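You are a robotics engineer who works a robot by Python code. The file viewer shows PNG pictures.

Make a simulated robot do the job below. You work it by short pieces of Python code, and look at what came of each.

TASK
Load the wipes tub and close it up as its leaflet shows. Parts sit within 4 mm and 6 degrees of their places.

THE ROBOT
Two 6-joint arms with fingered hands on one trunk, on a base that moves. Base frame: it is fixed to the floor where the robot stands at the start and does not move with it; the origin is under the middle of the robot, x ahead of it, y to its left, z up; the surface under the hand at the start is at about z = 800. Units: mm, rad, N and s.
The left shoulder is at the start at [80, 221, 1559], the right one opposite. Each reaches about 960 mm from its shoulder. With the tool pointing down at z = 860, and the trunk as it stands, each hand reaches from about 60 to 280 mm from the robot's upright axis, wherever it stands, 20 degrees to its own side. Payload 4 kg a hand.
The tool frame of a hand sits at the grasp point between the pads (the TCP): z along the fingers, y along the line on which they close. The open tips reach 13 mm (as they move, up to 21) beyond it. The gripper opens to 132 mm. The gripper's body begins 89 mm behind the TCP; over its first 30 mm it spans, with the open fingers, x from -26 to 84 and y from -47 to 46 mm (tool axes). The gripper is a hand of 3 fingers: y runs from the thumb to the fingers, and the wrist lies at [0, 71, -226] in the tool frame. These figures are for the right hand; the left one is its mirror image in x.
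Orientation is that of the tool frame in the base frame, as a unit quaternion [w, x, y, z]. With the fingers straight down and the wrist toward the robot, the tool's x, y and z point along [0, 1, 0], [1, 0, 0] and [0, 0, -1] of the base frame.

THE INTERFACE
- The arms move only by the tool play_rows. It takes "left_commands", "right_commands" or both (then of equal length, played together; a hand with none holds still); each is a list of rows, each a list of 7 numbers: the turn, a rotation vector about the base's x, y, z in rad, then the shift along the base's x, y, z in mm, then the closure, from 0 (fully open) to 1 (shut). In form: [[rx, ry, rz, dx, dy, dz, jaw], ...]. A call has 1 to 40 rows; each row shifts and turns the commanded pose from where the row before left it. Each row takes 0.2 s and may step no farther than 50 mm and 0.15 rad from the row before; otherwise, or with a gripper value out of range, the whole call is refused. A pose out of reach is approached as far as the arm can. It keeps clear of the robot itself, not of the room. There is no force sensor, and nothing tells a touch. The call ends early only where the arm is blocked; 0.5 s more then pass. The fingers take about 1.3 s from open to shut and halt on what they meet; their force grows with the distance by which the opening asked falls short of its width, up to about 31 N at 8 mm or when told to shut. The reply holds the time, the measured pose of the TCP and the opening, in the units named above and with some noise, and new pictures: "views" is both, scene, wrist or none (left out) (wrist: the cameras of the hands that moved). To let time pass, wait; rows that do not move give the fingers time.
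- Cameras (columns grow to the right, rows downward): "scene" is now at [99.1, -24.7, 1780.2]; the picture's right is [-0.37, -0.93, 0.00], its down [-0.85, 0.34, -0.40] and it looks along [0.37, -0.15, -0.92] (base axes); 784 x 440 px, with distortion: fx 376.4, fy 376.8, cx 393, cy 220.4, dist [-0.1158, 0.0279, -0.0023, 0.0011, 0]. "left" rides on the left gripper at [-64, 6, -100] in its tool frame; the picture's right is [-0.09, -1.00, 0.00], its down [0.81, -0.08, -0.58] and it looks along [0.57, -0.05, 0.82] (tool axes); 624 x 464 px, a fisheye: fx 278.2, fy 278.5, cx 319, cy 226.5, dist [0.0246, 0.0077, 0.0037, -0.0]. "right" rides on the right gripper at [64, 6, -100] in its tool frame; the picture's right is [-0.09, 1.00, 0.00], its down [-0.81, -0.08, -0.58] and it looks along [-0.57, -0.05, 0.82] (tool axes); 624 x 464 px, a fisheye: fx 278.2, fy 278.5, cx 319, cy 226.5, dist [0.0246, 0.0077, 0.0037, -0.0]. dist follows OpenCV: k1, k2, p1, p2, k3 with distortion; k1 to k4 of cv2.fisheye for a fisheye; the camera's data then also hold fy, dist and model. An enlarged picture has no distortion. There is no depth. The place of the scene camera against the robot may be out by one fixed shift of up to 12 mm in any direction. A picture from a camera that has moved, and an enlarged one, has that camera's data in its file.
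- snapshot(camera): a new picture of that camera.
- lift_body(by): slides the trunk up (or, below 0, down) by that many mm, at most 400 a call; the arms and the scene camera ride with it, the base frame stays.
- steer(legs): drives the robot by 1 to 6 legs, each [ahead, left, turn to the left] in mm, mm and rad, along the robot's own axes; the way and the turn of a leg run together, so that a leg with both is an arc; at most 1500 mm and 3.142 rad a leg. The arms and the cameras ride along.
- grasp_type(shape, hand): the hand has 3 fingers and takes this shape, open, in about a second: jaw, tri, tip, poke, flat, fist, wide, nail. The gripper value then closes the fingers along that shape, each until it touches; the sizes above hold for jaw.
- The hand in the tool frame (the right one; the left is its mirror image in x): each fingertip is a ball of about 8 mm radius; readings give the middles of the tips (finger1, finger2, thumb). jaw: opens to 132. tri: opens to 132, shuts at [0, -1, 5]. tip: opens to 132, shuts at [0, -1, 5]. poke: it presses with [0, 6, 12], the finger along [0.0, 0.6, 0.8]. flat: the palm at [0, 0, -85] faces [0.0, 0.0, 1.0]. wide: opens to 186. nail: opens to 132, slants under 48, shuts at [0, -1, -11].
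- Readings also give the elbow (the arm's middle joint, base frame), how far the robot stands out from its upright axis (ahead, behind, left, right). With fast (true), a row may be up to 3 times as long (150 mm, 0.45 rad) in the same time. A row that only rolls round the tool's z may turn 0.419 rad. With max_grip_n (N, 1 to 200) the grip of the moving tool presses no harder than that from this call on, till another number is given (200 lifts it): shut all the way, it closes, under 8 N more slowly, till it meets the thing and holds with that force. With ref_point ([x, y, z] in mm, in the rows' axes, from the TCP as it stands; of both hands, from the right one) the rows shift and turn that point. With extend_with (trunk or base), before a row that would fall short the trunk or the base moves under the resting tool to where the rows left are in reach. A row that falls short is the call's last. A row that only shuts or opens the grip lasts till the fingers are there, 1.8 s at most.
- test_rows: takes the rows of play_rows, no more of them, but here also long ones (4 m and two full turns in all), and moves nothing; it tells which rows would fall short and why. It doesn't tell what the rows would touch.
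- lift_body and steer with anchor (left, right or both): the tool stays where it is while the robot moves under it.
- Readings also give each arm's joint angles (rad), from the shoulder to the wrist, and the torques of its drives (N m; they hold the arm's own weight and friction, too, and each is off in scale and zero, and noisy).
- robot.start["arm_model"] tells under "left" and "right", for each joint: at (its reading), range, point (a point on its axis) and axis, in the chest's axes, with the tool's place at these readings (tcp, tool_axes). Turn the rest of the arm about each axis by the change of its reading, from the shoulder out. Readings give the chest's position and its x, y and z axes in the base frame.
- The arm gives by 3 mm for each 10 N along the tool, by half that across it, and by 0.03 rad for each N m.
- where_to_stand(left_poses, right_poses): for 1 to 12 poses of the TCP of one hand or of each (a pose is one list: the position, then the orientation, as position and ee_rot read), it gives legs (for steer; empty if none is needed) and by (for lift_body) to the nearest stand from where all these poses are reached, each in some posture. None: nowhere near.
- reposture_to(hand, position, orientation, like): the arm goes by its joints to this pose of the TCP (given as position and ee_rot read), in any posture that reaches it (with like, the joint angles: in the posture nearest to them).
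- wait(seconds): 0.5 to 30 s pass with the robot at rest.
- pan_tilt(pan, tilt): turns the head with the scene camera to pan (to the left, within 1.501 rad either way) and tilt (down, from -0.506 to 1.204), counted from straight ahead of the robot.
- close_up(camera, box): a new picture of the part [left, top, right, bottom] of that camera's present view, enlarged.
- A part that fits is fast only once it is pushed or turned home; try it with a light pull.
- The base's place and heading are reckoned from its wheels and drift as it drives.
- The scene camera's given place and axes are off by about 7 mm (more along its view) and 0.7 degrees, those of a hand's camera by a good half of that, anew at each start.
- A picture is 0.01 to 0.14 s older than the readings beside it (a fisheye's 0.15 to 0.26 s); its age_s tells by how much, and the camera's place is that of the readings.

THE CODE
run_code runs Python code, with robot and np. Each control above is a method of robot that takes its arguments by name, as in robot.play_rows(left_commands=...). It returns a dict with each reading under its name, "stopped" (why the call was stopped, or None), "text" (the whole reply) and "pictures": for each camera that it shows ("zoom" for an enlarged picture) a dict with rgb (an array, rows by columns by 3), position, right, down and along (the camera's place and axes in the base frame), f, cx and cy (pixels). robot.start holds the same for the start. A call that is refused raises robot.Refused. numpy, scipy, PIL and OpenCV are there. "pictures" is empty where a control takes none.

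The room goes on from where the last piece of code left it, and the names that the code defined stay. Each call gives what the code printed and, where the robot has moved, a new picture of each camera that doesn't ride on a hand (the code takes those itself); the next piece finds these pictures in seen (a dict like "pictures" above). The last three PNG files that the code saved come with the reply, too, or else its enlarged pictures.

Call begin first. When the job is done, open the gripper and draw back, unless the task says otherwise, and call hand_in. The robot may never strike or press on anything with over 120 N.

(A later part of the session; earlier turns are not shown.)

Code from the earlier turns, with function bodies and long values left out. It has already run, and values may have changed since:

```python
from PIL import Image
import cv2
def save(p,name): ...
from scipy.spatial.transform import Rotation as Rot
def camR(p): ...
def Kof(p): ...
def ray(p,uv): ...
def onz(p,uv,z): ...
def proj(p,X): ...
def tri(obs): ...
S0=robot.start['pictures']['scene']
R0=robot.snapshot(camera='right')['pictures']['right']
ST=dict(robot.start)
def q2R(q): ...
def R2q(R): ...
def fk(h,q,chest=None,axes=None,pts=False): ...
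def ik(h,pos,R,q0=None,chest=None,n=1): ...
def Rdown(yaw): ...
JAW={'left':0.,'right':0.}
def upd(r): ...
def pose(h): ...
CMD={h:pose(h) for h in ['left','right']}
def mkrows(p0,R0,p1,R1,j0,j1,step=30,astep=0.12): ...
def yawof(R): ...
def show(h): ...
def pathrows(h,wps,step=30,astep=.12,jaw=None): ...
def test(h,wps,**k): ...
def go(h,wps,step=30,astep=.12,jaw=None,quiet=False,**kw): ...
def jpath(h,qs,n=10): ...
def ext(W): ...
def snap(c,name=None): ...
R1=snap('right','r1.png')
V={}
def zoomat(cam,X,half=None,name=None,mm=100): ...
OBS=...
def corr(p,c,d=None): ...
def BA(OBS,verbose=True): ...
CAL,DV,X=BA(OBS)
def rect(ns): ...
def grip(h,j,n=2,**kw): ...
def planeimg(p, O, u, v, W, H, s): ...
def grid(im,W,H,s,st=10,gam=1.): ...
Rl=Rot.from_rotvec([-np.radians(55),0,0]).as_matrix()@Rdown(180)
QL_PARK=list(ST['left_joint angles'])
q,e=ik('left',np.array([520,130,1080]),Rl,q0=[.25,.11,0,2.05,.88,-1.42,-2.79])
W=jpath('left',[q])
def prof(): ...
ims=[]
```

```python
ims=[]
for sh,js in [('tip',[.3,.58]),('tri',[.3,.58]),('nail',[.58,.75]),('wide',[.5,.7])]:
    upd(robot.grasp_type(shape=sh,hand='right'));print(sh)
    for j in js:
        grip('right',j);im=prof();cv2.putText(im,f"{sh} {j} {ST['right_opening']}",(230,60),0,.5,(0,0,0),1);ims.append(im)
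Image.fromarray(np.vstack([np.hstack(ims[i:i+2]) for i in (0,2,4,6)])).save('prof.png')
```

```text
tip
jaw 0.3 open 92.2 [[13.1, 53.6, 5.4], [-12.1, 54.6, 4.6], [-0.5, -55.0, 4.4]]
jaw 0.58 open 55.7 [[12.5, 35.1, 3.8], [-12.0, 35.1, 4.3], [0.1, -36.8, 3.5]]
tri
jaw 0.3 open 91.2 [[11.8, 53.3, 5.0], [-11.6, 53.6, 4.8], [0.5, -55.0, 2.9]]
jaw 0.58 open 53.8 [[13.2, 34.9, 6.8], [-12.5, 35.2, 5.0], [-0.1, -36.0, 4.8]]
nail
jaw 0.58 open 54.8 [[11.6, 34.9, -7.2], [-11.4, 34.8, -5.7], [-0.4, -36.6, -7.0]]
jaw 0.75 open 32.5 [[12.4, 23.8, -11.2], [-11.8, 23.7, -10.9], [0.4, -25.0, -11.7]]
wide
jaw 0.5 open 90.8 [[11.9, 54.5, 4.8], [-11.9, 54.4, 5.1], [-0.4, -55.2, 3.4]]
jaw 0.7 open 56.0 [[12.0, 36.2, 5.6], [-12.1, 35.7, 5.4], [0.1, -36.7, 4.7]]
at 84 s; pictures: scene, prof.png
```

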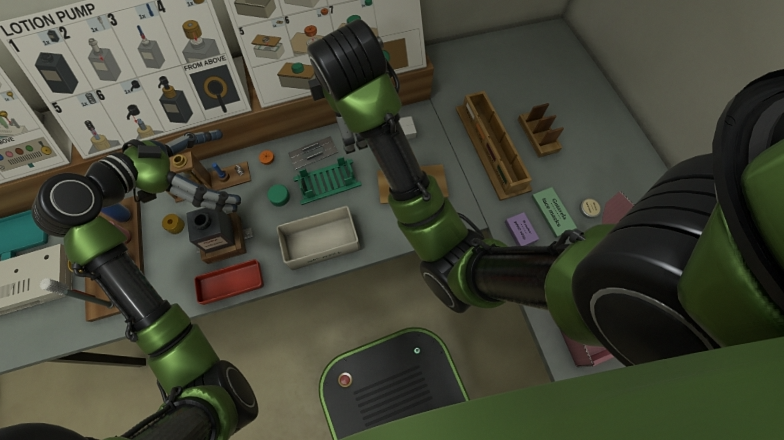

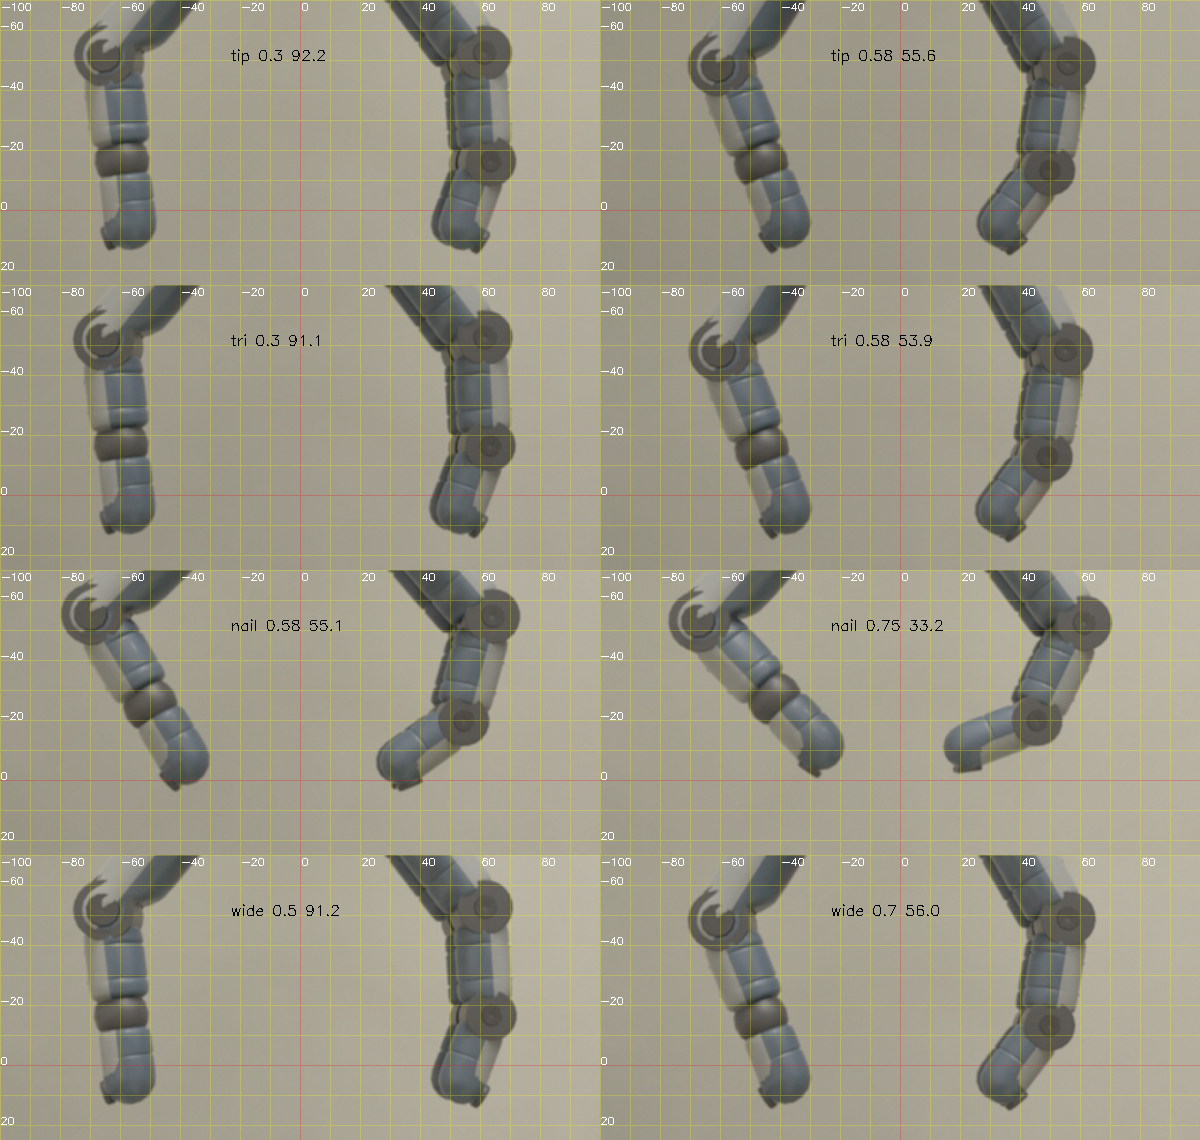

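```python
upd(robot.grasp_type(shape='jaw',hand='right'));JAW['right']=0
for yo,qn in [(0,[-0.4,0.4,0,1.2,-0.6,-1.7,-1.1]),(180,[-0.3,0.3,0,1.4,0.6,-1.4,1.8])]:
  for cz in [1585,1540,1500,1450,1400,1350]:
    out=[]
    for n,pos,yaw in [('rack',(591,-37,843),88),('rackhi',(591,-37,925),88),('tub',(441,27,843),86),('tubhi',(441,27,925),86),('wipes',(666,-242,827),81),('wipeshi',(666,-242,905),81)]:
        q,e=ik('right',np.array(pos),Rdown(yaw+yo),q0=qn,chest=[4,0,cz]);out.append(f"{n} e{e:.0f} q4={q[3]:.2f} q6={q[5]:.2f}")
    print(yo,cz,' | '.join(out))
```

```text
0 1585 rack e44 q4=0.21 q6=-1.28 | rackhi e0 q4=0.28 q6=-1.47 | tub e0 q4=0.57 q6=-1.58 | tubhi e0 q4=1.09 q6=-1.91 | wipes e70 q4=0.21 q6=-1.12 | wipeshi e27 q4=0.21 q6=-1.25
0 1540 rack e19 q4=0.21 q6=-1.37 | rackhi e0 q4=0.76 q6=-1.72 | tub e0 q4=0.91 q6=-1.79 | tubhi e7 q4=1.25 q6=-2.01 | wipes e45 q4=0.21 q6=-1.19 | wipeshi e5 q4=0.21 q6=-1.33
0 1500 rack e0 q4=0.37 q6=-1.51 | rackhi e0 q4=0.95 q6=-1.84 | tub e0 q4=1.10 q6=-1.91 | tubhi e35 q4=1.35 q6=-2.01 | wipes e24 q4=0.21 q6=-1.26 | wipeshi e0 q4=0.63 q6=-1.55
0 1450 rack e0 q4=0.80 q6=-1.74 | rackhi e0 q4=1.12 q6=-1.97 | tub e12 q4=1.27 q6=-2.01 | tubhi e67 q4=1.50 q6=-2.01 | wipes e0 q4=0.28 q6=-1.38 | wipeshi e0 q4=0.88 q6=-1.70
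0 1400 rack e0 q4=1.02 q6=-1.89 | rackhi e19 q4=1.21 q6=-2.01 | tub e47 q4=1.40 q6=-2.01 | tubhi e98 q4=1.64 q6=-2.01 | wipes e0 q4=0.76 q6=-1.62 | wipeshi e0 q4=1.05 q6=-1.82
0 1350 rack e0 q4=1.17 q6=-2.01 | rackhi e48 q4=1.28 q6=-2.01 | tub e78 q4=1.55 q6=-2.01 | tubhi e126 q4=1.76 q6=-2.01 | wipes e0 q4=0.96 q6=-1.76 | wipeshi e0 q4=1.17 q6=-1.92
180 1585 rack e12 q4=0.21 q6=-0.90 | rackhi e0 q4=0.89 q6=-1.23 | tub e0 q4=1.09 q6=-0.97 | tubhi e0 q4=1.44 q6=-1.18 | wipes e60 q4=0.21 q6=-1.00 | wipeshi e16 q4=0.21 q6=-1.13
180 1540 rack e0 q4=0.65 q6=-1.11 | rackhi e0 q4=1.09 q6=-1.36 | tub e0 q4=1.29 q6=-1.09 | tubhi e0 q4=1.58 q6=-1.29 | wipes e34 q4=0.21 q6=-1.07 | wipeshi e0 q4=0.50 q6=-1.31
180 1500 rack e0 q4=0.91 q6=-1.24 | rackhi e0 q4=1.23 q6=-1.45 | tub e0 q4=1.45 q6=-1.19 | tubhi e0 q4=1.70 q6=-1.38 | wipes e12 q4=0.21 q6=-1.14 | wipeshi e0 q4=0.79 q6=-1.45
180 1450 rack e0 q4=1.12 q6=-1.38 | rackhi e0 q4=1.38 q6=-1.57 | tub e0 q4=1.61 q6=-1.31 | tubhi e0 q4=1.82 q6=-1.50 | wipes e0 q4=0.61 q6=-1.36 | wipeshi e0 q4=1.00 q6=-1.59
180 1400 rack e0 q4=1.29 q6=-1.50 | rackhi e0 q4=1.49 q6=-1.67 | tub e0 q4=1.75 q6=-1.43 | tubhi e0 q4=1.93 q6=-1.62 | wipes e0 q4=0.89 q6=-1.52 | wipeshi e0 q4=1.15 q6=-1.70
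180 1350 rack e0 q4=1.42 q6=-1.61 | rackhi e0 q4=1.58 q6=-1.77 | tub e0 q4=1.87 q6=-1.55 | tubhi e0 q4=2.02 q6=-1.74 | wipes e0 q4=1.07 q6=-1.64 | wipeshi e0 q4=1.26 q6=-1.80
at 85 s; pictures: scene
```

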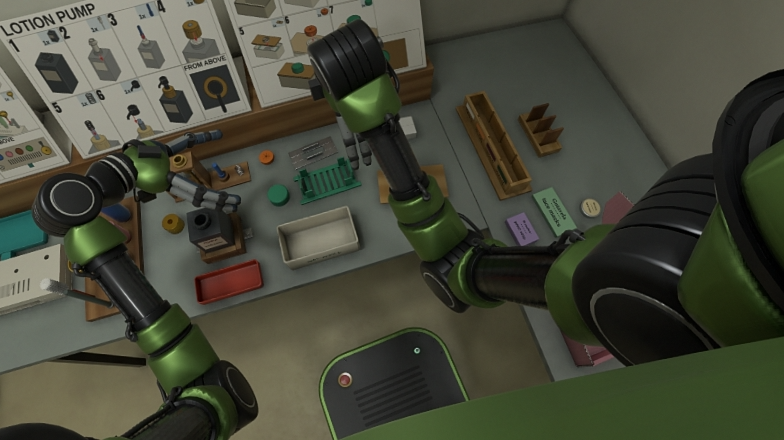

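```python
def VC(n): return corr(V[n],CAL,DV.get(n))
print('ledge',onz(VC('plateA'),[(0,412),(624,511)],801),onz(VC('wipesB'),[(0,212),(520,622)],801))
go('left',jpath('left',[QL_PARK]),step=45,astep=.14)
q,e=ik('right',np.array([540,-100,980]),Rdown(-92),q0=[-0.3,0.3,0,1.4,0.6,-1.4,1.8]);print(q,e)
W=jpath('right',[[-0.2,0.25,0,2.0,0,-1.5,-1.5],[-0.1,0.25,0,1.9,0.3,-1.5,0.5],q]);ext(W);test('right',W)
```

```text
ledge [[ 755.99 -119.61  801.  ]
 [ 767.36   65.04  801.  ]] [[ 742.44 -332.96  801.  ]
 [ 758.56  -81.38  801.  ]]
left pos [ 544.9  387.2 1218.1] yaw -107.7 z-axis [0.419, -0.038, -0.907] open 131.6 q [0.3, 0.494, 0.0, 2.307, -0.445, -1.95, -2.398] chestz 1419.1 t 88.7
[-0.11  0.29  0.    1.79  0.73 -1.87  2.01] 1.3297126847534702e-13
[ 527.93  -84.08 1070.55] 173 [ 0.02  0.13 -0.99] [[447.0, -72.0, 1058.0], [611.0, -93.0, 1058.0]]
[ 537.58  -68.74 1068.41] 165 [ 0.04  0.26 -0.97] [[459.0, -45.0, 1058.0], [619.0, -86.0, 1054.0]]
[ 548.91  -54.55 1068.51] 158 [ 0.08  0.37 -0.92] [[474.0, -20.0, 1062.0], [628.0, -80.0, 1050.0]]
[ 561.8   -42.09 1070.72] 152 [ 0.13  0.48 -0.87] [[492.0, 3.0, 1070.0], [637.0, -75.0, 1048.0]]
[ 576.08  -31.86 1074.77] 145 [ 0.19  0.58 -0.8 ] [[512.0, 21.0, 1082.0], [646.0, -71.0, 1047.0]]
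[ 591.52  -24.33 1080.34] 140 [ 0.26  0.65 -0.71] [[535.0, 35.0, 1096.0], [656.0, -68.0, 1046.0]]
[ 607.86  -19.88 1087.01] 134 [ 0.33  0.71 -0.62] [[560.0, 43.0, 1112.0], [666.0, -66.0, 1045.0]]
[ 624.79  -18.8  1094.31] 129 [ 0.42  0.74 -0.53] [[586.0, 46.0, 1129.0], [676.0, -65.0, 1045.0]]
[ 637.72  -18.72 1104.08] 123 [ 0.5   0.75 -0.43] [[609.0, 44.0, 1150.0], [680.0, -64.0, 1046.0]]
[ 651.01  -22.51 1112.82] 117 [ 0.58  0.73 -0.35] [[633.0, 36.0, 1169.0], [684.0, -63.0, 1046.0]]
[ 664.13  -29.97 1119.84] 110 [ 0.67  0.69 -0.27] [[657.0, 21.0, 1185.0], [689.0, -64.0, 1046.0]]
[ 676.57  -40.7  1124.59] 100 [ 0.75  0.63 -0.22] [[680.0, 0.0, 1197.0], [692.0, -66.0, 1045.0]]
[ 687.77  -54.16 1126.63] 83 [ 0.82  0.54 -0.18] [[701.0, -25.0, 1203.0], [696.0, -70.0, 1043.0]]
[ 697.24  -69.7  1125.65] 44 [ 0.88  0.44 -0.16] [[719.0, -54.0, 1204.0], [698.0, -74.0, 1041.0]]
[ 704.53  -86.58 1121.53] -13 [ 0.93  0.34 -0.17] [[733.0, -86.0, 1200.0], [700.0, -78.0, 1037.0]]
[ 709.24 -104.01 1114.31] -41 [ 0.95  0.22 -0.2 ] [[742.0, -118.0, 1189.0], [701.0, -83.0, 1032.0]]
[ 711.11 -121.15 1104.2 ] -54 [ 0.96  0.12 -0.25] [[746.0, -150.0, 1174.0], [701.0, -88.0, 1027.0]]
[ 709.94 -137.23 1091.59] -62 [ 0.95  0.01 -0.32] [[745.0, -180.0, 1153.0], [699.0, -93.0, 1020.0]]
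[ 699.77 -138.03 1070.93] -65 [ 0.9  -0.03 -0.44] [[737.0, -192.0, 1122.0], [685.0, -83.0, 1007.0]]
[ 686.   -136.95 1050.33] -67 [ 0.83 -0.06 -0.56] [[723.0, -200.0, 1089.0], [670.0, -74.0, 996.0]]
[ 668.67 -134.05 1030.78] -70 [ 0.73 -0.08 -0.68] [[703.0, -205.0, 1058.0], [653.0, -64.0, 986.0]]
[ 648.   -129.49 1013.26] -74 [ 0.62 -0.08 -0.78] [[678.0, -205.0, 1028.0], [633.0, -54.0, 977.0]]
[ 624.44 -123.59  998.64] -77 [ 0.48 -0.07 -0.87] [[648.0, -203.0, 1004.0], [613.0, -44.0, 971.0]]
[ 598.54 -116.71  987.63] -82 [ 0.33 -0.06 -0.94] [[614.0, -198.0, 984.0], [591.0, -35.0, 966.0]]
[ 571.02 -109.28  980.76] -87 [ 0.17 -0.03 -0.99] [[578.0, -191.0, 971.0], [569.0, -26.0, 965.0]]
[ 542.69 -101.7   978.31] -92 [ 0. -0. -1.] [[540.0, -184.0, 965.0], [546.0, -18.0, 965.0]]
every row is in reach
right fingertips at the last pose, as now bent (base frame): [[553.0, -175.0, 973.0], [529.0, -175.0, 973.0], [546.0, -26.0, 974.0]]
at 89 s; pictures: scene
```

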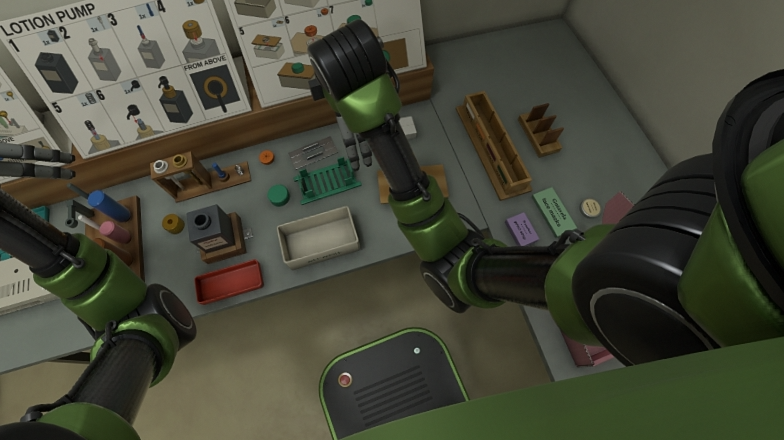

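```python
print(tri([(R1,(333,409)),(S0,(310,107))]),tri([(R0,(601,267)),(S0,(382,97))]),tri([(R1,(102,295)),(S0,(421,103))]))
W=jpath('right',[[-0.2,0.15,0,2.0,0,-1.7,-1.5],[-0.1,0.15,0,1.9,0.3,-1.7,0.5],q]);ext(W[::2]);test('right',W)
```

```text
(array([809.05, -61.68, 981.95]), [7.74, 7.74]) (array([ 799.47, -272.  ,  949.85]), [1.72, 1.72]) (array([ 768.93, -383.52,  909.7 ]), [2.76, 2.76])
[ 518.29  -86.55 1062.99] 173 [-0.02  0.12 -0.99] [[437.0, -74.0, 1053.0], [601.0, -96.0, 1047.0]]
[ 520.22  -61.71 1044.49] 158 [-0.02  0.35 -0.94] [[445.0, -26.0, 1046.0], [597.0, -89.0, 1019.0]]
[ 529.55  -42.91 1031.37] 143 [ 0.04  0.54 -0.84] [[469.0, 11.0, 1048.0], [593.0, -84.0, 992.0]]
[ 545.2   -33.51 1020.48] 127 [ 0.16  0.67 -0.73] [[505.0, 31.0, 1053.0], [591.0, -82.0, 968.0]]
[ 569.87  -31.72 1020.65] 109 [ 0.34  0.72 -0.6 ] [[555.0, 34.0, 1069.0], [594.0, -80.0, 955.0]]
[ 599.96  -40.15 1029.28] 85 [ 0.55  0.68 -0.49] [[611.0, 15.0, 1090.0], [603.0, -79.0, 954.0]]
[ 625.32  -61.46 1030.93] 48 [ 0.72  0.54 -0.44] [[659.0, -27.0, 1099.0], [610.0, -82.0, 950.0]]
[ 641.41  -91.38 1023.69] 3 [ 0.82  0.35 -0.45] [[690.0, -85.0, 1090.0], [613.0, -89.0, 944.0]]
[ 644.97 -124.22 1007.74] -30 [ 0.85  0.13 -0.52] [[700.0, -148.0, 1066.0], [611.0, -97.0, 935.0]]
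[ 636.97 -141.01  991.48] -50 [ 0.77 -0.02 -0.64] [[688.0, -190.0, 1034.0], [605.0, -91.0, 931.0]]
[ 619.85 -138.26  979.88] -63 [ 0.61 -0.08 -0.79] [[662.0, -206.0, 1003.0], [593.0, -71.0, 935.0]]
[ 593.44 -128.14  972.3 ] -74 [ 0.4  -0.09 -0.91] [[620.0, -207.0, 977.0], [576.0, -50.0, 943.0]]
[ 560.49 -111.65  973.42] -86 [ 0.14 -0.04 -0.99] [[568.0, -194.0, 965.0], [556.0, -28.0, 956.0]]
every row is in reach
right fingertips at the last pose, as now bent (base frame): [[553.0, -175.0, 972.0], [529.0, -174.0, 972.0], [547.0, -26.0, 973.0]]
at 89 s; pictures: scene
```

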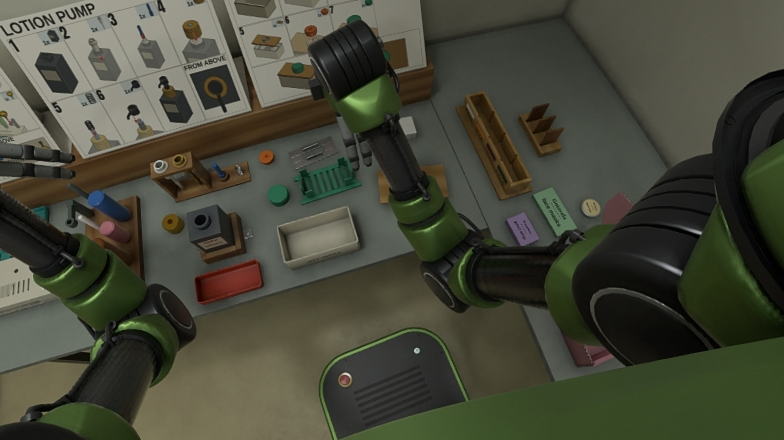

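```python
go('right',W,step=45,astep=.14)
go('right',[((591,-37,930),Rdown(-91.7))],jaw=.45);upd(robot.wait(seconds=.5))
zoomat('right',(591,-37,820),name='rackD',mm=105)
zoomat('right',(441,27,840),name='tubD',mm=110)
```

```text
right pos [543.8 -99.2 976.5] yaw -92.3 z-axis [-0.004, -0.004, -1.0] open 131.8 q [-0.108, 0.291, 0.0, 1.787, 0.724, -1.866, 2.016] chestz 1419.2 t 100.2
right pos [592.7 -36.2 928.8] yaw -91.7 z-axis [0.0, -0.0, -1.0] open 70.4 q [-0.222, 0.401, 0.0, 1.475, 0.674, -1.648, 1.955] chestz 1419.2 t 101.6
at 102 s; pictures: scene, rackD.png, tubD.png
```

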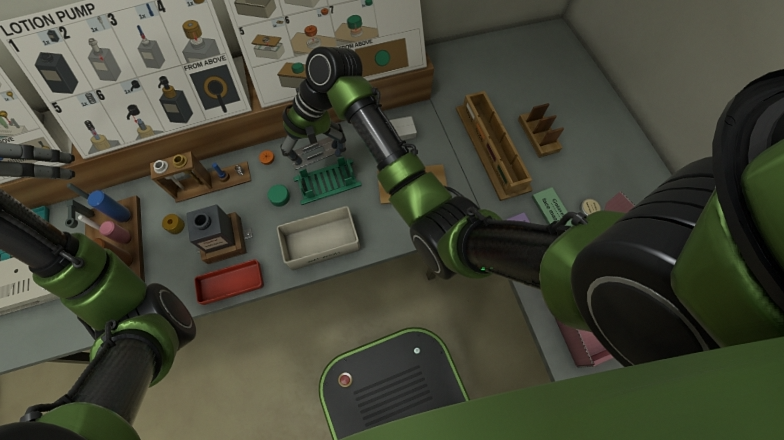

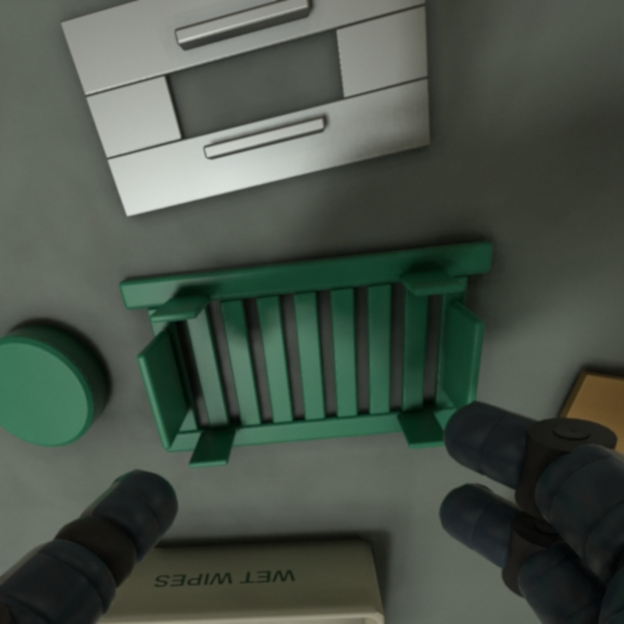

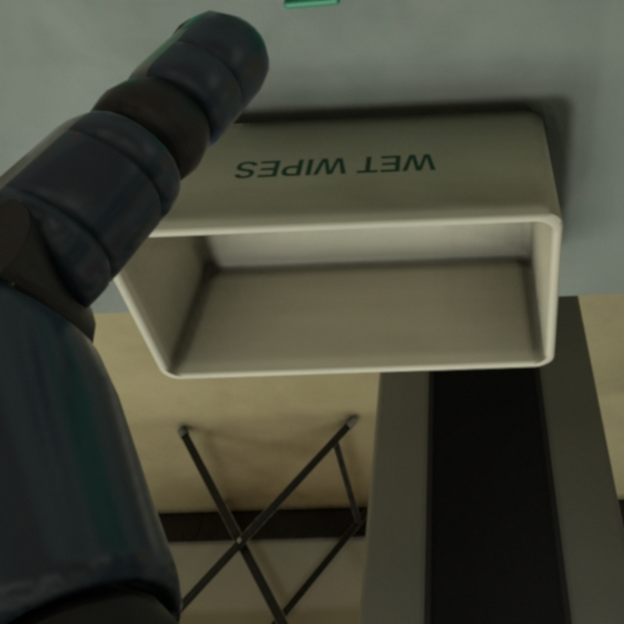

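```python
OBS['rackD']=dict(P4=(61,23),P3=(127,216),P2=(430,144),S4=(167,75),S3=(182,138),S2=(342,98),S1=(336,29),Nb=(205,153),Na=(325,123),Fb=(177,37),Fa=(309,3),K4=(120,283),K1=(493,242),Ebp=(141,357),Ebm=(167,449),Eap=(481,323))
OBS['tubD']=dict(U1=(563,212),U2=(553,365),U3=(168,379))
CAL,DV,X=BA(OBS,verbose=False);print(CAL[:3],np.degrees(CAL[3:]))
for k in 'PLWKU': rect([k+str(i) for i in (1,2,3,4)])
rect(['Eap','Eam','Ebm','Ebp']);rect(['Fa','Na','Nb','Fb'])
def topview(p,c,ang,z,W=(-100,100),H=(-60,60),s=3,gam=.7,st=10):
    a=np.radians(ang);ex=np.array([np.cos(a),np.sin(a),0]);ey=np.array([-np.sin(a),np.cos(a),0])
    # picture right = -ey, picture down = -ex (as the robot sees it)
    return grid(planeimg(p,np.array([c[0],c[1],z]),-ey,-ex,W,H,s),W,H,s,gam=gam,st=st)
def mosaic(ims,name,cols=2):
    ims=list(ims)
    while len(ims)%cols: ims.append(np.zeros_like(ims[0]))
    Image.fromarray(np.vstack([np.hstack(ims[i:i+cols]) for i in range(0,len(ims),cols)])).save(name)
mosaic([topview(VC(n),(441,26.7),-4,861.3) for n in ['tubA','tubB','tubC','tubD']]+[topview(VC('tubB'),(441,26.7),-4,804),topview(VC('tubD'),(441,26.7),-4,801)],'m1.png')
mosaic([topview(VC(n),(590.8,-37),-1.7,z) for z in (807,845.7) for n in ['rackB','rackD','rackC','rackA']],'m2.png')
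```

```text
[-0.54 -0.27 -0.47] [-0.3  -0.   -0.01]
['P1', 'P2', 'P3', 'P4'] c [687.05 -28.8  804.53] L 118.8 W 54.8 ang 3.77 4.0
['L1', 'L2', 'L3', 'L4'] c [ 503.66 -231.81  809.83] L 167.2 W 91.6 ang -15.52 -15.54
['W1', 'W2', 'W3', 'W4'] c [ 666.46 -242.53  825.83] L 118.4 W 54.5 ang -9.25 -8.73
['K1', 'K2', 'K3', 'K4'] c [591.37 -37.47 806.03] L 154.5 W 79.5 ang -1.6 -1.68
['U1', 'U2', 'U3', 'U4'] c [441.49  25.92 861.89] L 165.8 W 90.5 ang -3.91 -4.21
['Eap', 'Eam', 'Ebm', 'Ebp'] c [591.09 -37.05 845.7 ] L 126.8 W 39.0 ang -1.67 -1.59
['Fa', 'Na', 'Nb', 'Fb'] c [687.08 -28.81 814.33] L 42.7 W 29.6 ang 3.37 4.23
at 102 s; pictures: m1.png, m2.png
```

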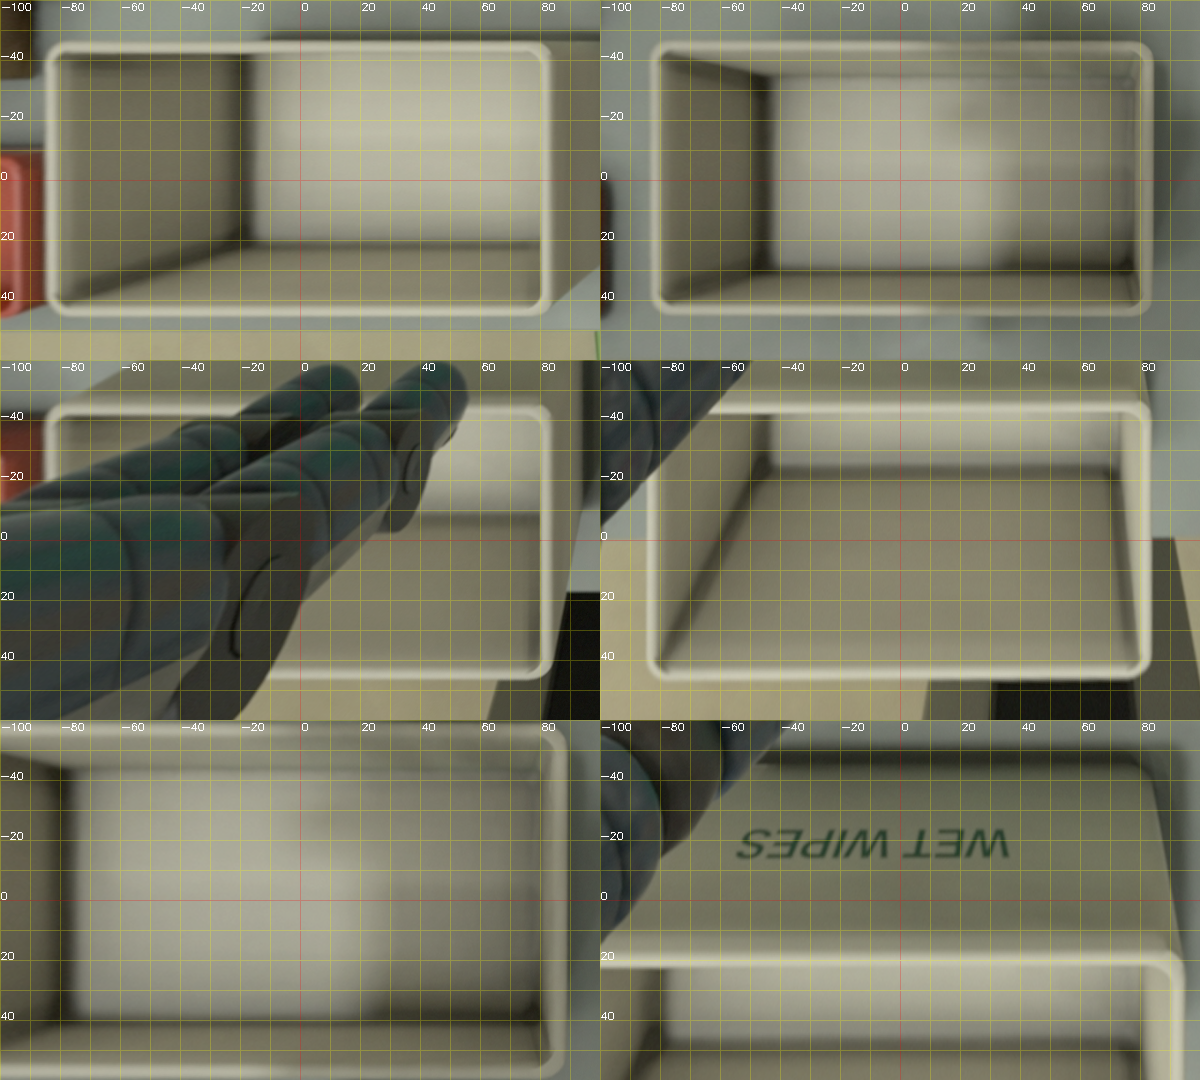

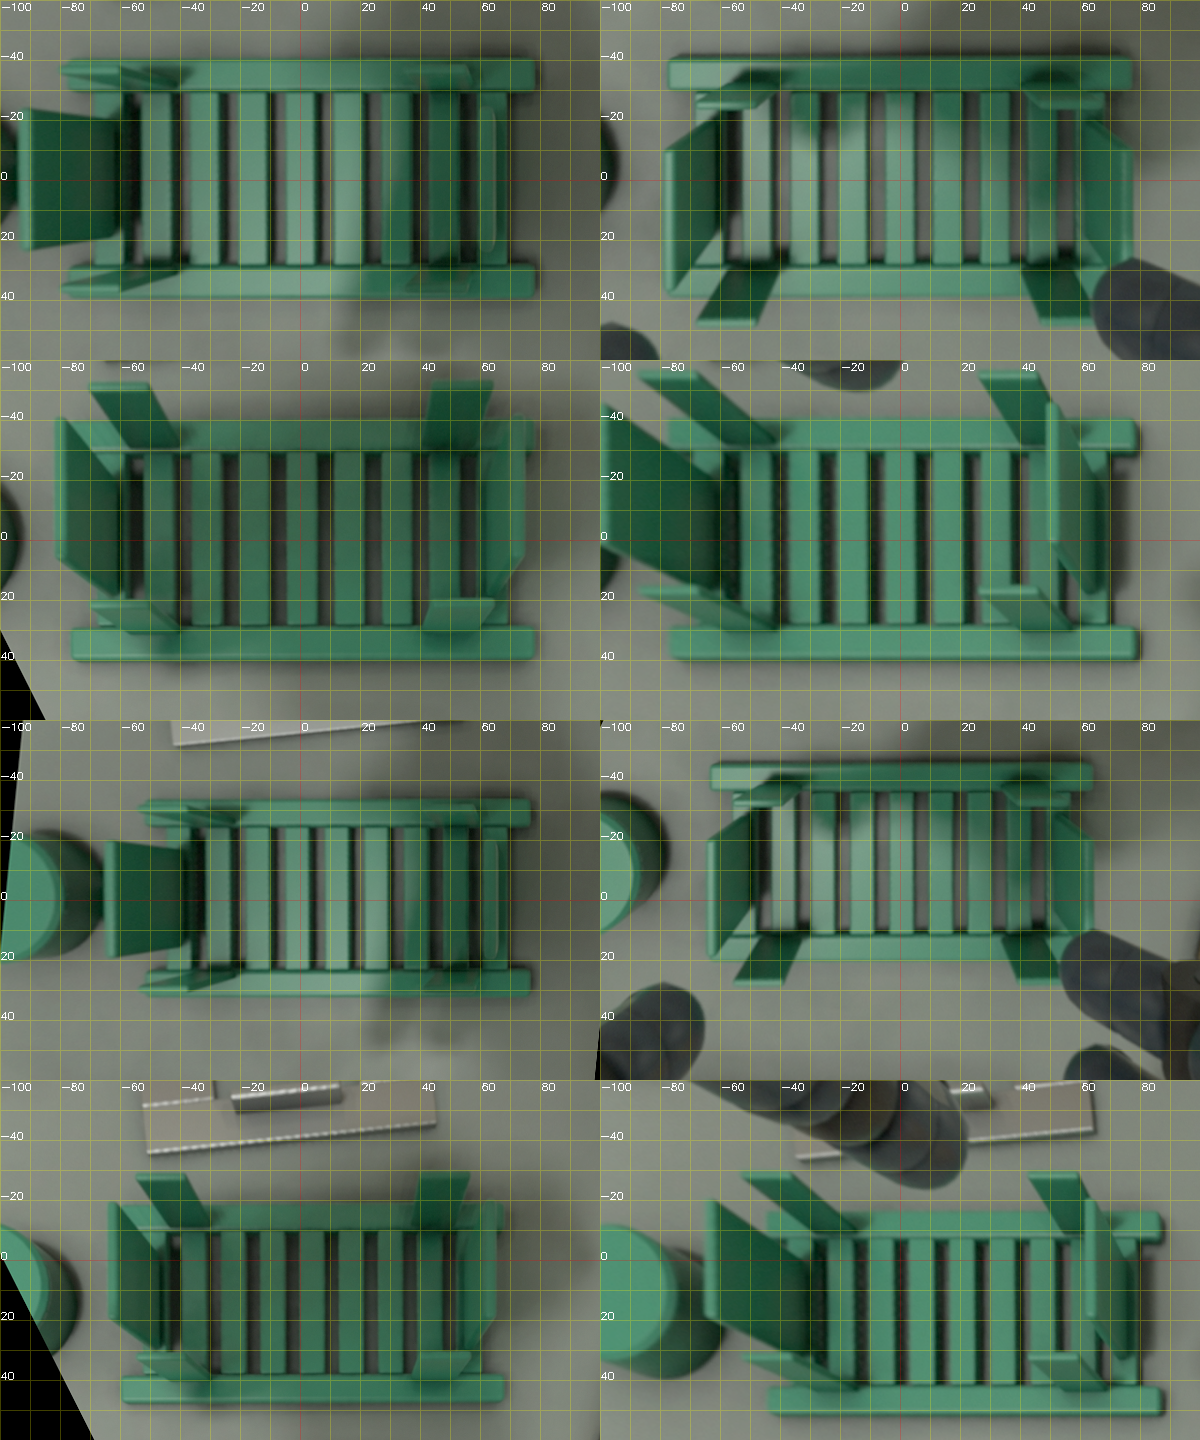

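```python
def ballcirc(p,C,r=8):
    d=C-p['position'];D=np.linalg.norm(d);d/=D;a=np.cross(d,[.3,.2,1]);a/=np.linalg.norm(a);b=np.cross(d,a);t=np.linspace(0,2*np.pi,40)
    return proj(p,C+r*(np.cos(t)[:,None]*a+np.sin(t)[:,None]*b))
def draw(p,polys,gam=.6,col=(255,0,0)):
    im=np.ascontiguousarray((255*(p['rgb']/255.)**gam).astype(np.uint8))
    for uv in polys: cv2.polylines(im,[np.round(uv*16).astype(np.int32)],True,col,1,cv2.LINE_AA,4)
    return im
upd(robot.wait(seconds=.5));t,R=pose('right');print(ST['right_fingertips'])
z=corr(zoomat('right',t+5*R[:,2],mm=62),CAL)
Image.fromarray(draw(z,[ballcirc(z,t+R@np.array(f)) for f in ST['right_fingertips']])).save('m1.png')
```

```text
[[11.5, 44.1, 5.0], [-12.4, 43.6, 5.2], [0.3, -44.8, 4.3]]
at 103 s; pictures: scene, m1.png
```

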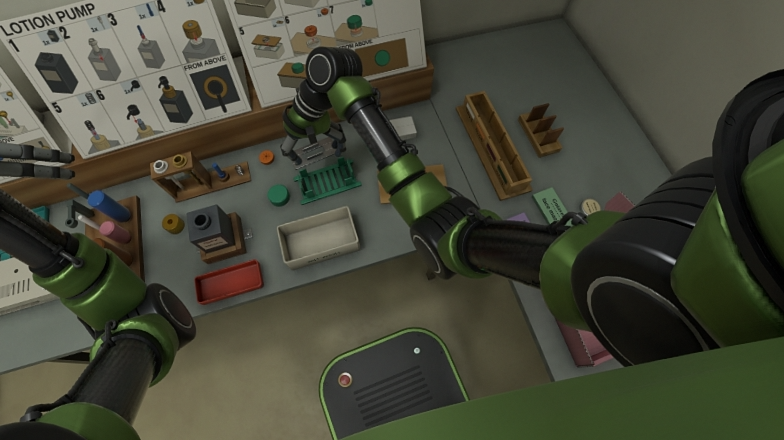

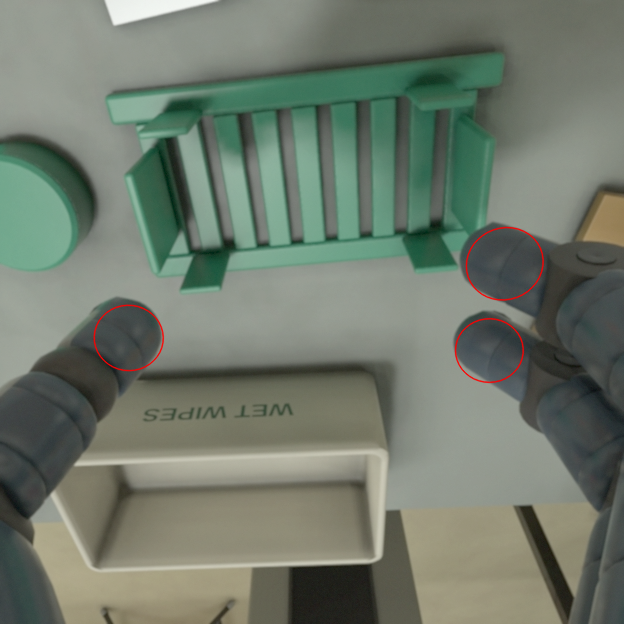

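```python
def meas(h,n=3):
    P=[];Q=[]
    for i in range(n):
        upd(robot.wait(seconds=.5));p,R=pose(h);P.append(p);Q.append(R)
    return np.mean(P,0),Rot.from_matrix(Q).mean().as_matrix()
def fine(h,pos,R,it=2,tol=.5,axes=(1,1,1)):
    pos=np.array(pos,float)
    for k in range(it+1):
        p,Rm=meas(h,2);e=(pos-p)*axes;rv=Rot.from_matrix(R@Rm.T).as_rotvec()
        if (np.abs(e).max()<tol and np.linalg.norm(rv)<.004) or k==it: break
        if np.linalg.norm(e)>8: print('large error',e);break
        pc,Rc=CMD[h];go(h,[(pc+e,Rot.from_rotvec(rv).as_matrix()@Rc)],quiet=True)
    print('fine',p,'yaw %.2f'%yawof(Rm),'err',e,np.degrees(rv))
    return p,Rm
def rel(h,d,step=10,**k):
    return go(h,[(CMD[h][0]+np.array(d,float),None)],step=step,**k)
RK=np.array([591.3,-37.3]);Rg=Rdown(-91.65)
go('right',[((*RK,872),Rg)],step=20);fine('right',(*RK,872),Rg)
rel('right',(0,0,-26),step=7);fine('right',(*RK,846),Rg)
zoomat('right',(*RK,845),name='g1',mm=80);zoomat('scene',(*RK,850),name='g2',mm=70)
```

```text
right pos [591.9 -35.7 871.4] yaw -91.7 z-axis [0.002, -0.0, -1.0] open 71.6 q [-0.222, 0.382, 0.0, 1.337, 0.672, -1.522, 1.855] chestz 1419.2 t 103.7
fine [591.05 -36.9  871.4 ] yaw -91.72 err [ 0.25 -0.4   0.6 ] [0.   0.11 0.07]
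right pos [590.5 -38.3 845.2] yaw -91.7 z-axis [0.0, -0.0, -1.0] open 71.6 q [-0.216, 0.38, 0.0, 1.262, 0.677, -1.47, 1.806] chestz 1419.2 t 109.2
fine [592.2 -37.7 847.6] yaw -91.60 err [-0.9  0.4 -1.6] [ 0.11 -0.   -0.05]
at 113 s; pictures: scene, g1.png, g2.png
```

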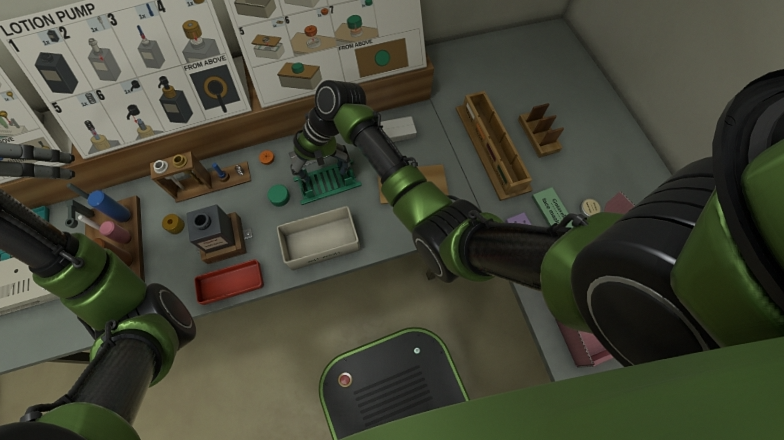

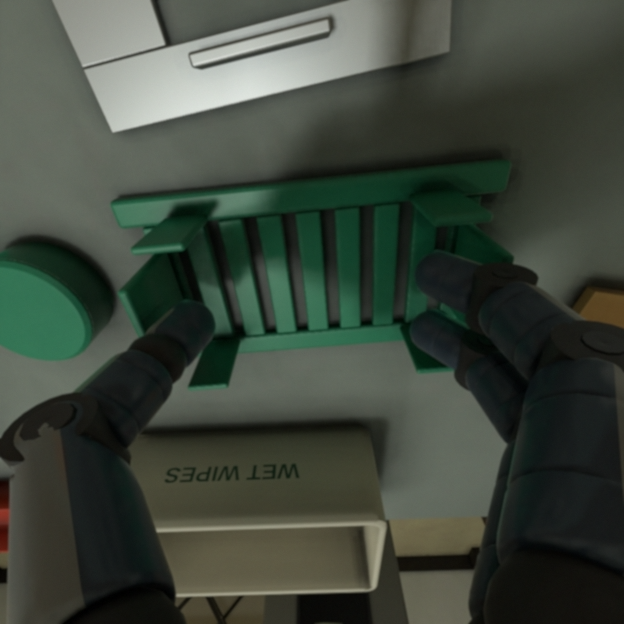

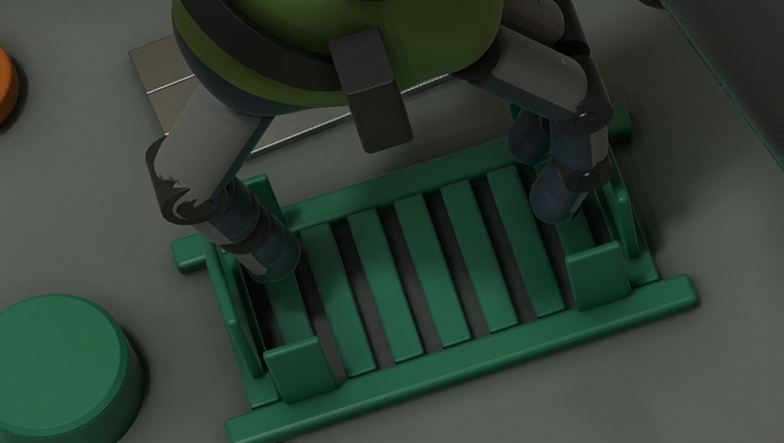

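```python
def fine(h,pos,R,it=2,tol=.8,axes=(1,1,1),g=.6):
    pos=np.array(pos,float)
    for k in range(it+1):
        p,Rm=meas(h,2);e=(pos-p)*axes;rv=Rot.from_matrix(R@Rm.T).as_rotvec()
        if (np.abs(e).max()<tol and np.linalg.norm(rv)<.005) or k==it: break
        if np.linalg.norm(e)>8: print('large error',e);break
        pc,Rc=CMD[h];go(h,[(pc+g*e,Rot.from_rotvec(g*rv).as_matrix()@Rc)],quiet=True)
    print('fine',p,'yaw %.2f'%yawof(Rm),'err',e,np.degrees(rv))
    return p,Rm
rel('right',(-.5,.2,-1.5))
for j in [.40,.36,.33,.30]:
    grip('right',j,n=3);print('asked',132*(1-j))
zoomat('right',(*RK,845),name='g1',mm=80);zoomat('scene',(*RK,850),name='g2',mm=70)
```

```text
right pos [592.  -37.6 845.7] yaw -91.6 z-axis [-0.0, -0.002, -1.0] open 71.6 q [-0.218, 0.384, 0.0, 1.26, 0.675, -1.468, 1.806] chestz 1419.2 t 113.5
jaw 0.4 open 78.0 [[12.1, 46.8, 5.2], [-12.1, 47.0, 4.8], [-0.6, -47.8, 4.0]]
asked 79.2
jaw 0.36 open 83.5 [[11.9, 49.6, 5.4], [-12.0, 50.0, 5.2], [-0.8, -50.9, 4.4]]
asked 84.48
jaw 0.33 open 87.4 [[12.1, 51.1, 6.2], [-11.7, 50.5, 6.1], [0.2, -52.7, 5.3]]
asked 88.44
jaw 0.3 open 88.8 [[12.1, 51.1, 6.2], [-11.7, 50.5, 6.1], [0.2, -52.7, 5.3]]
asked 92.39999999999999
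at 120 s; pictures: scene, g1.png, g2.png
```

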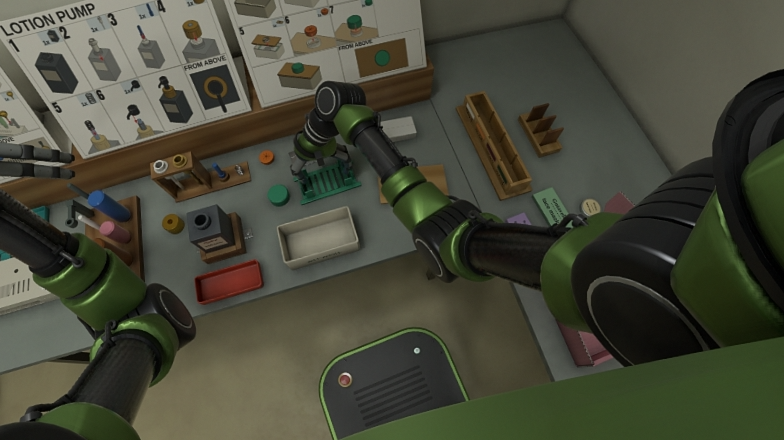

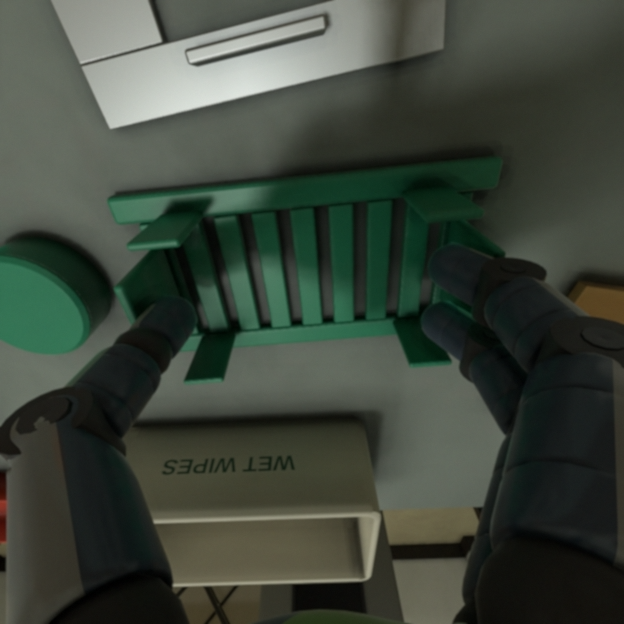

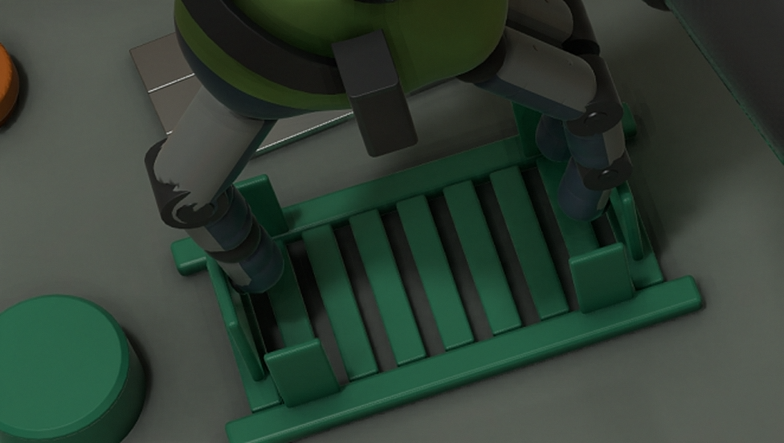

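```python
grip('right',.27,n=3);show('right')
rel('right',(0,0,10),step=3);upd(robot.wait(seconds=1));show('right');print(ST['right_fingertips'])
zoomat('right',(*RK,855),name='g1',mm=80);zoomat('scene',(*RK,850),name='g2',mm=70)
```

```text
jaw 0.27 open 91.4 [[12.2, 56.7, 5.1], [-12.4, 56.7, 4.8], [-0.6, -47.9, 5.3]]
right pos [592.8 -36.3 846.9] yaw -91.8 z-axis [-0.002, -0.004, -1.0] open 91.4 q [-0.22, 0.386, 0.0, 1.262, 0.674, -1.47, 1.81] chestz 1419.2 t 125.8
right pos [591.  -37.1 855. ] yaw -91.8 z-axis [-0.0, -0.002, -1.0] open 92.6 q [-0.218, 0.38, 0.0, 1.29, 0.675, -1.489, 1.824] chestz 1419.2 t 127.3
right pos [590.8 -37.1 854.9] yaw -91.8 z-axis [-0.0, -0.002, -1.0] open 115.5 q [-0.218, 0.38, 0.0, 1.29, 0.675, -1.489, 1.824] chestz 1419.1 t 128.3
[[13.0, 85.4, -3.6], [-12.1, 81.0, -2.4], [0.2, -84.2, -3.8]]
at 129 s; pictures: scene, g1.png, g2.png
```

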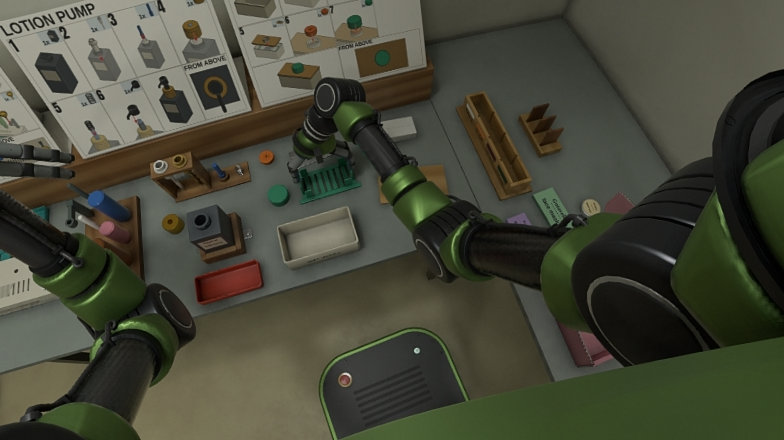

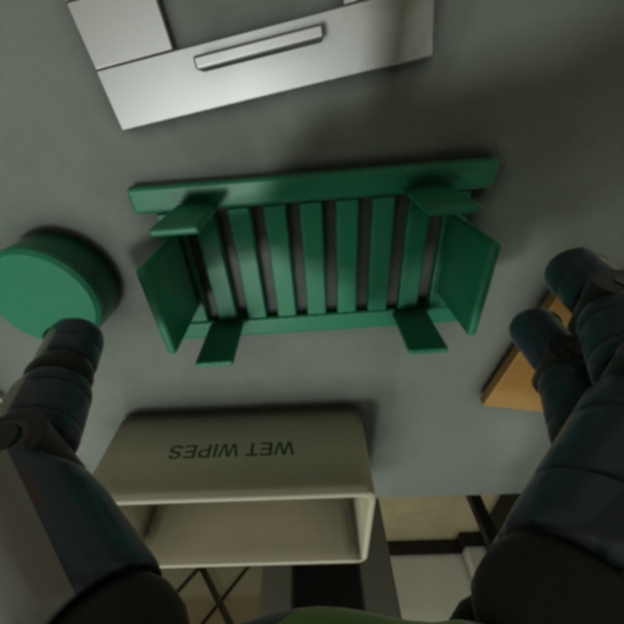

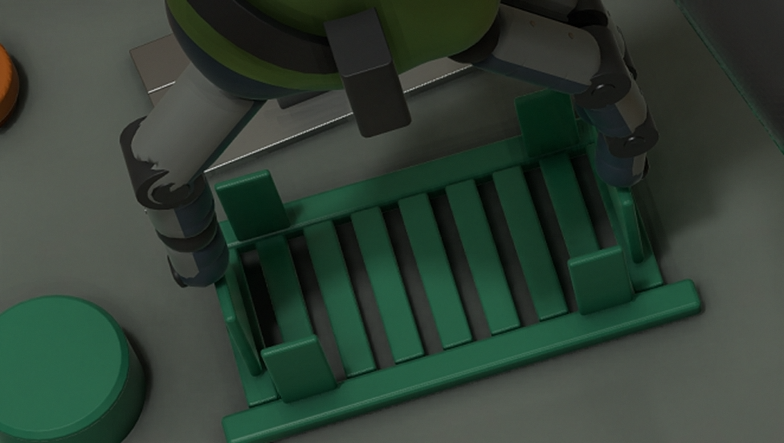

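```python
rel('right',(0,0,25),step=10);upd(robot.wait(seconds=1));print(ST['right_opening'],ST['right_fingertips'])
grip('right',.6,n=3);upd(robot.wait(seconds=1));print(ST['right_opening'],ST['right_fingertips'])
zoomat('right',(*RK,825),name='rackE',mm=95)
mosaic([topview(VC('rackE'),RK,-1.65,z) for z in (806.5,845.7)],'m1.png')
```

```text
right pos [591.9 -37.  879.3] yaw -91.6 z-axis [0.0, -0.0, -1.0] open 101.1 q [-0.218, 0.38, 0.0, 1.36, 0.672, -1.545, 1.868] chestz 1419.1 t 129.7
101.8 [[12.3, 60.7, 4.9], [-11.5, 60.1, 5.1], [0.3, -60.4, 4.3]]
jaw 0.6 open 101.9 [[12.3, 60.7, 4.9], [-11.5, 60.1, 5.1], [0.3, -60.4, 4.3]]
101.9 [[12.3, 60.7, 4.9], [-11.5, 60.1, 5.1], [0.3, -60.4, 4.3]]
at 132 s; pictures: scene, rackE.png, m1.png
```

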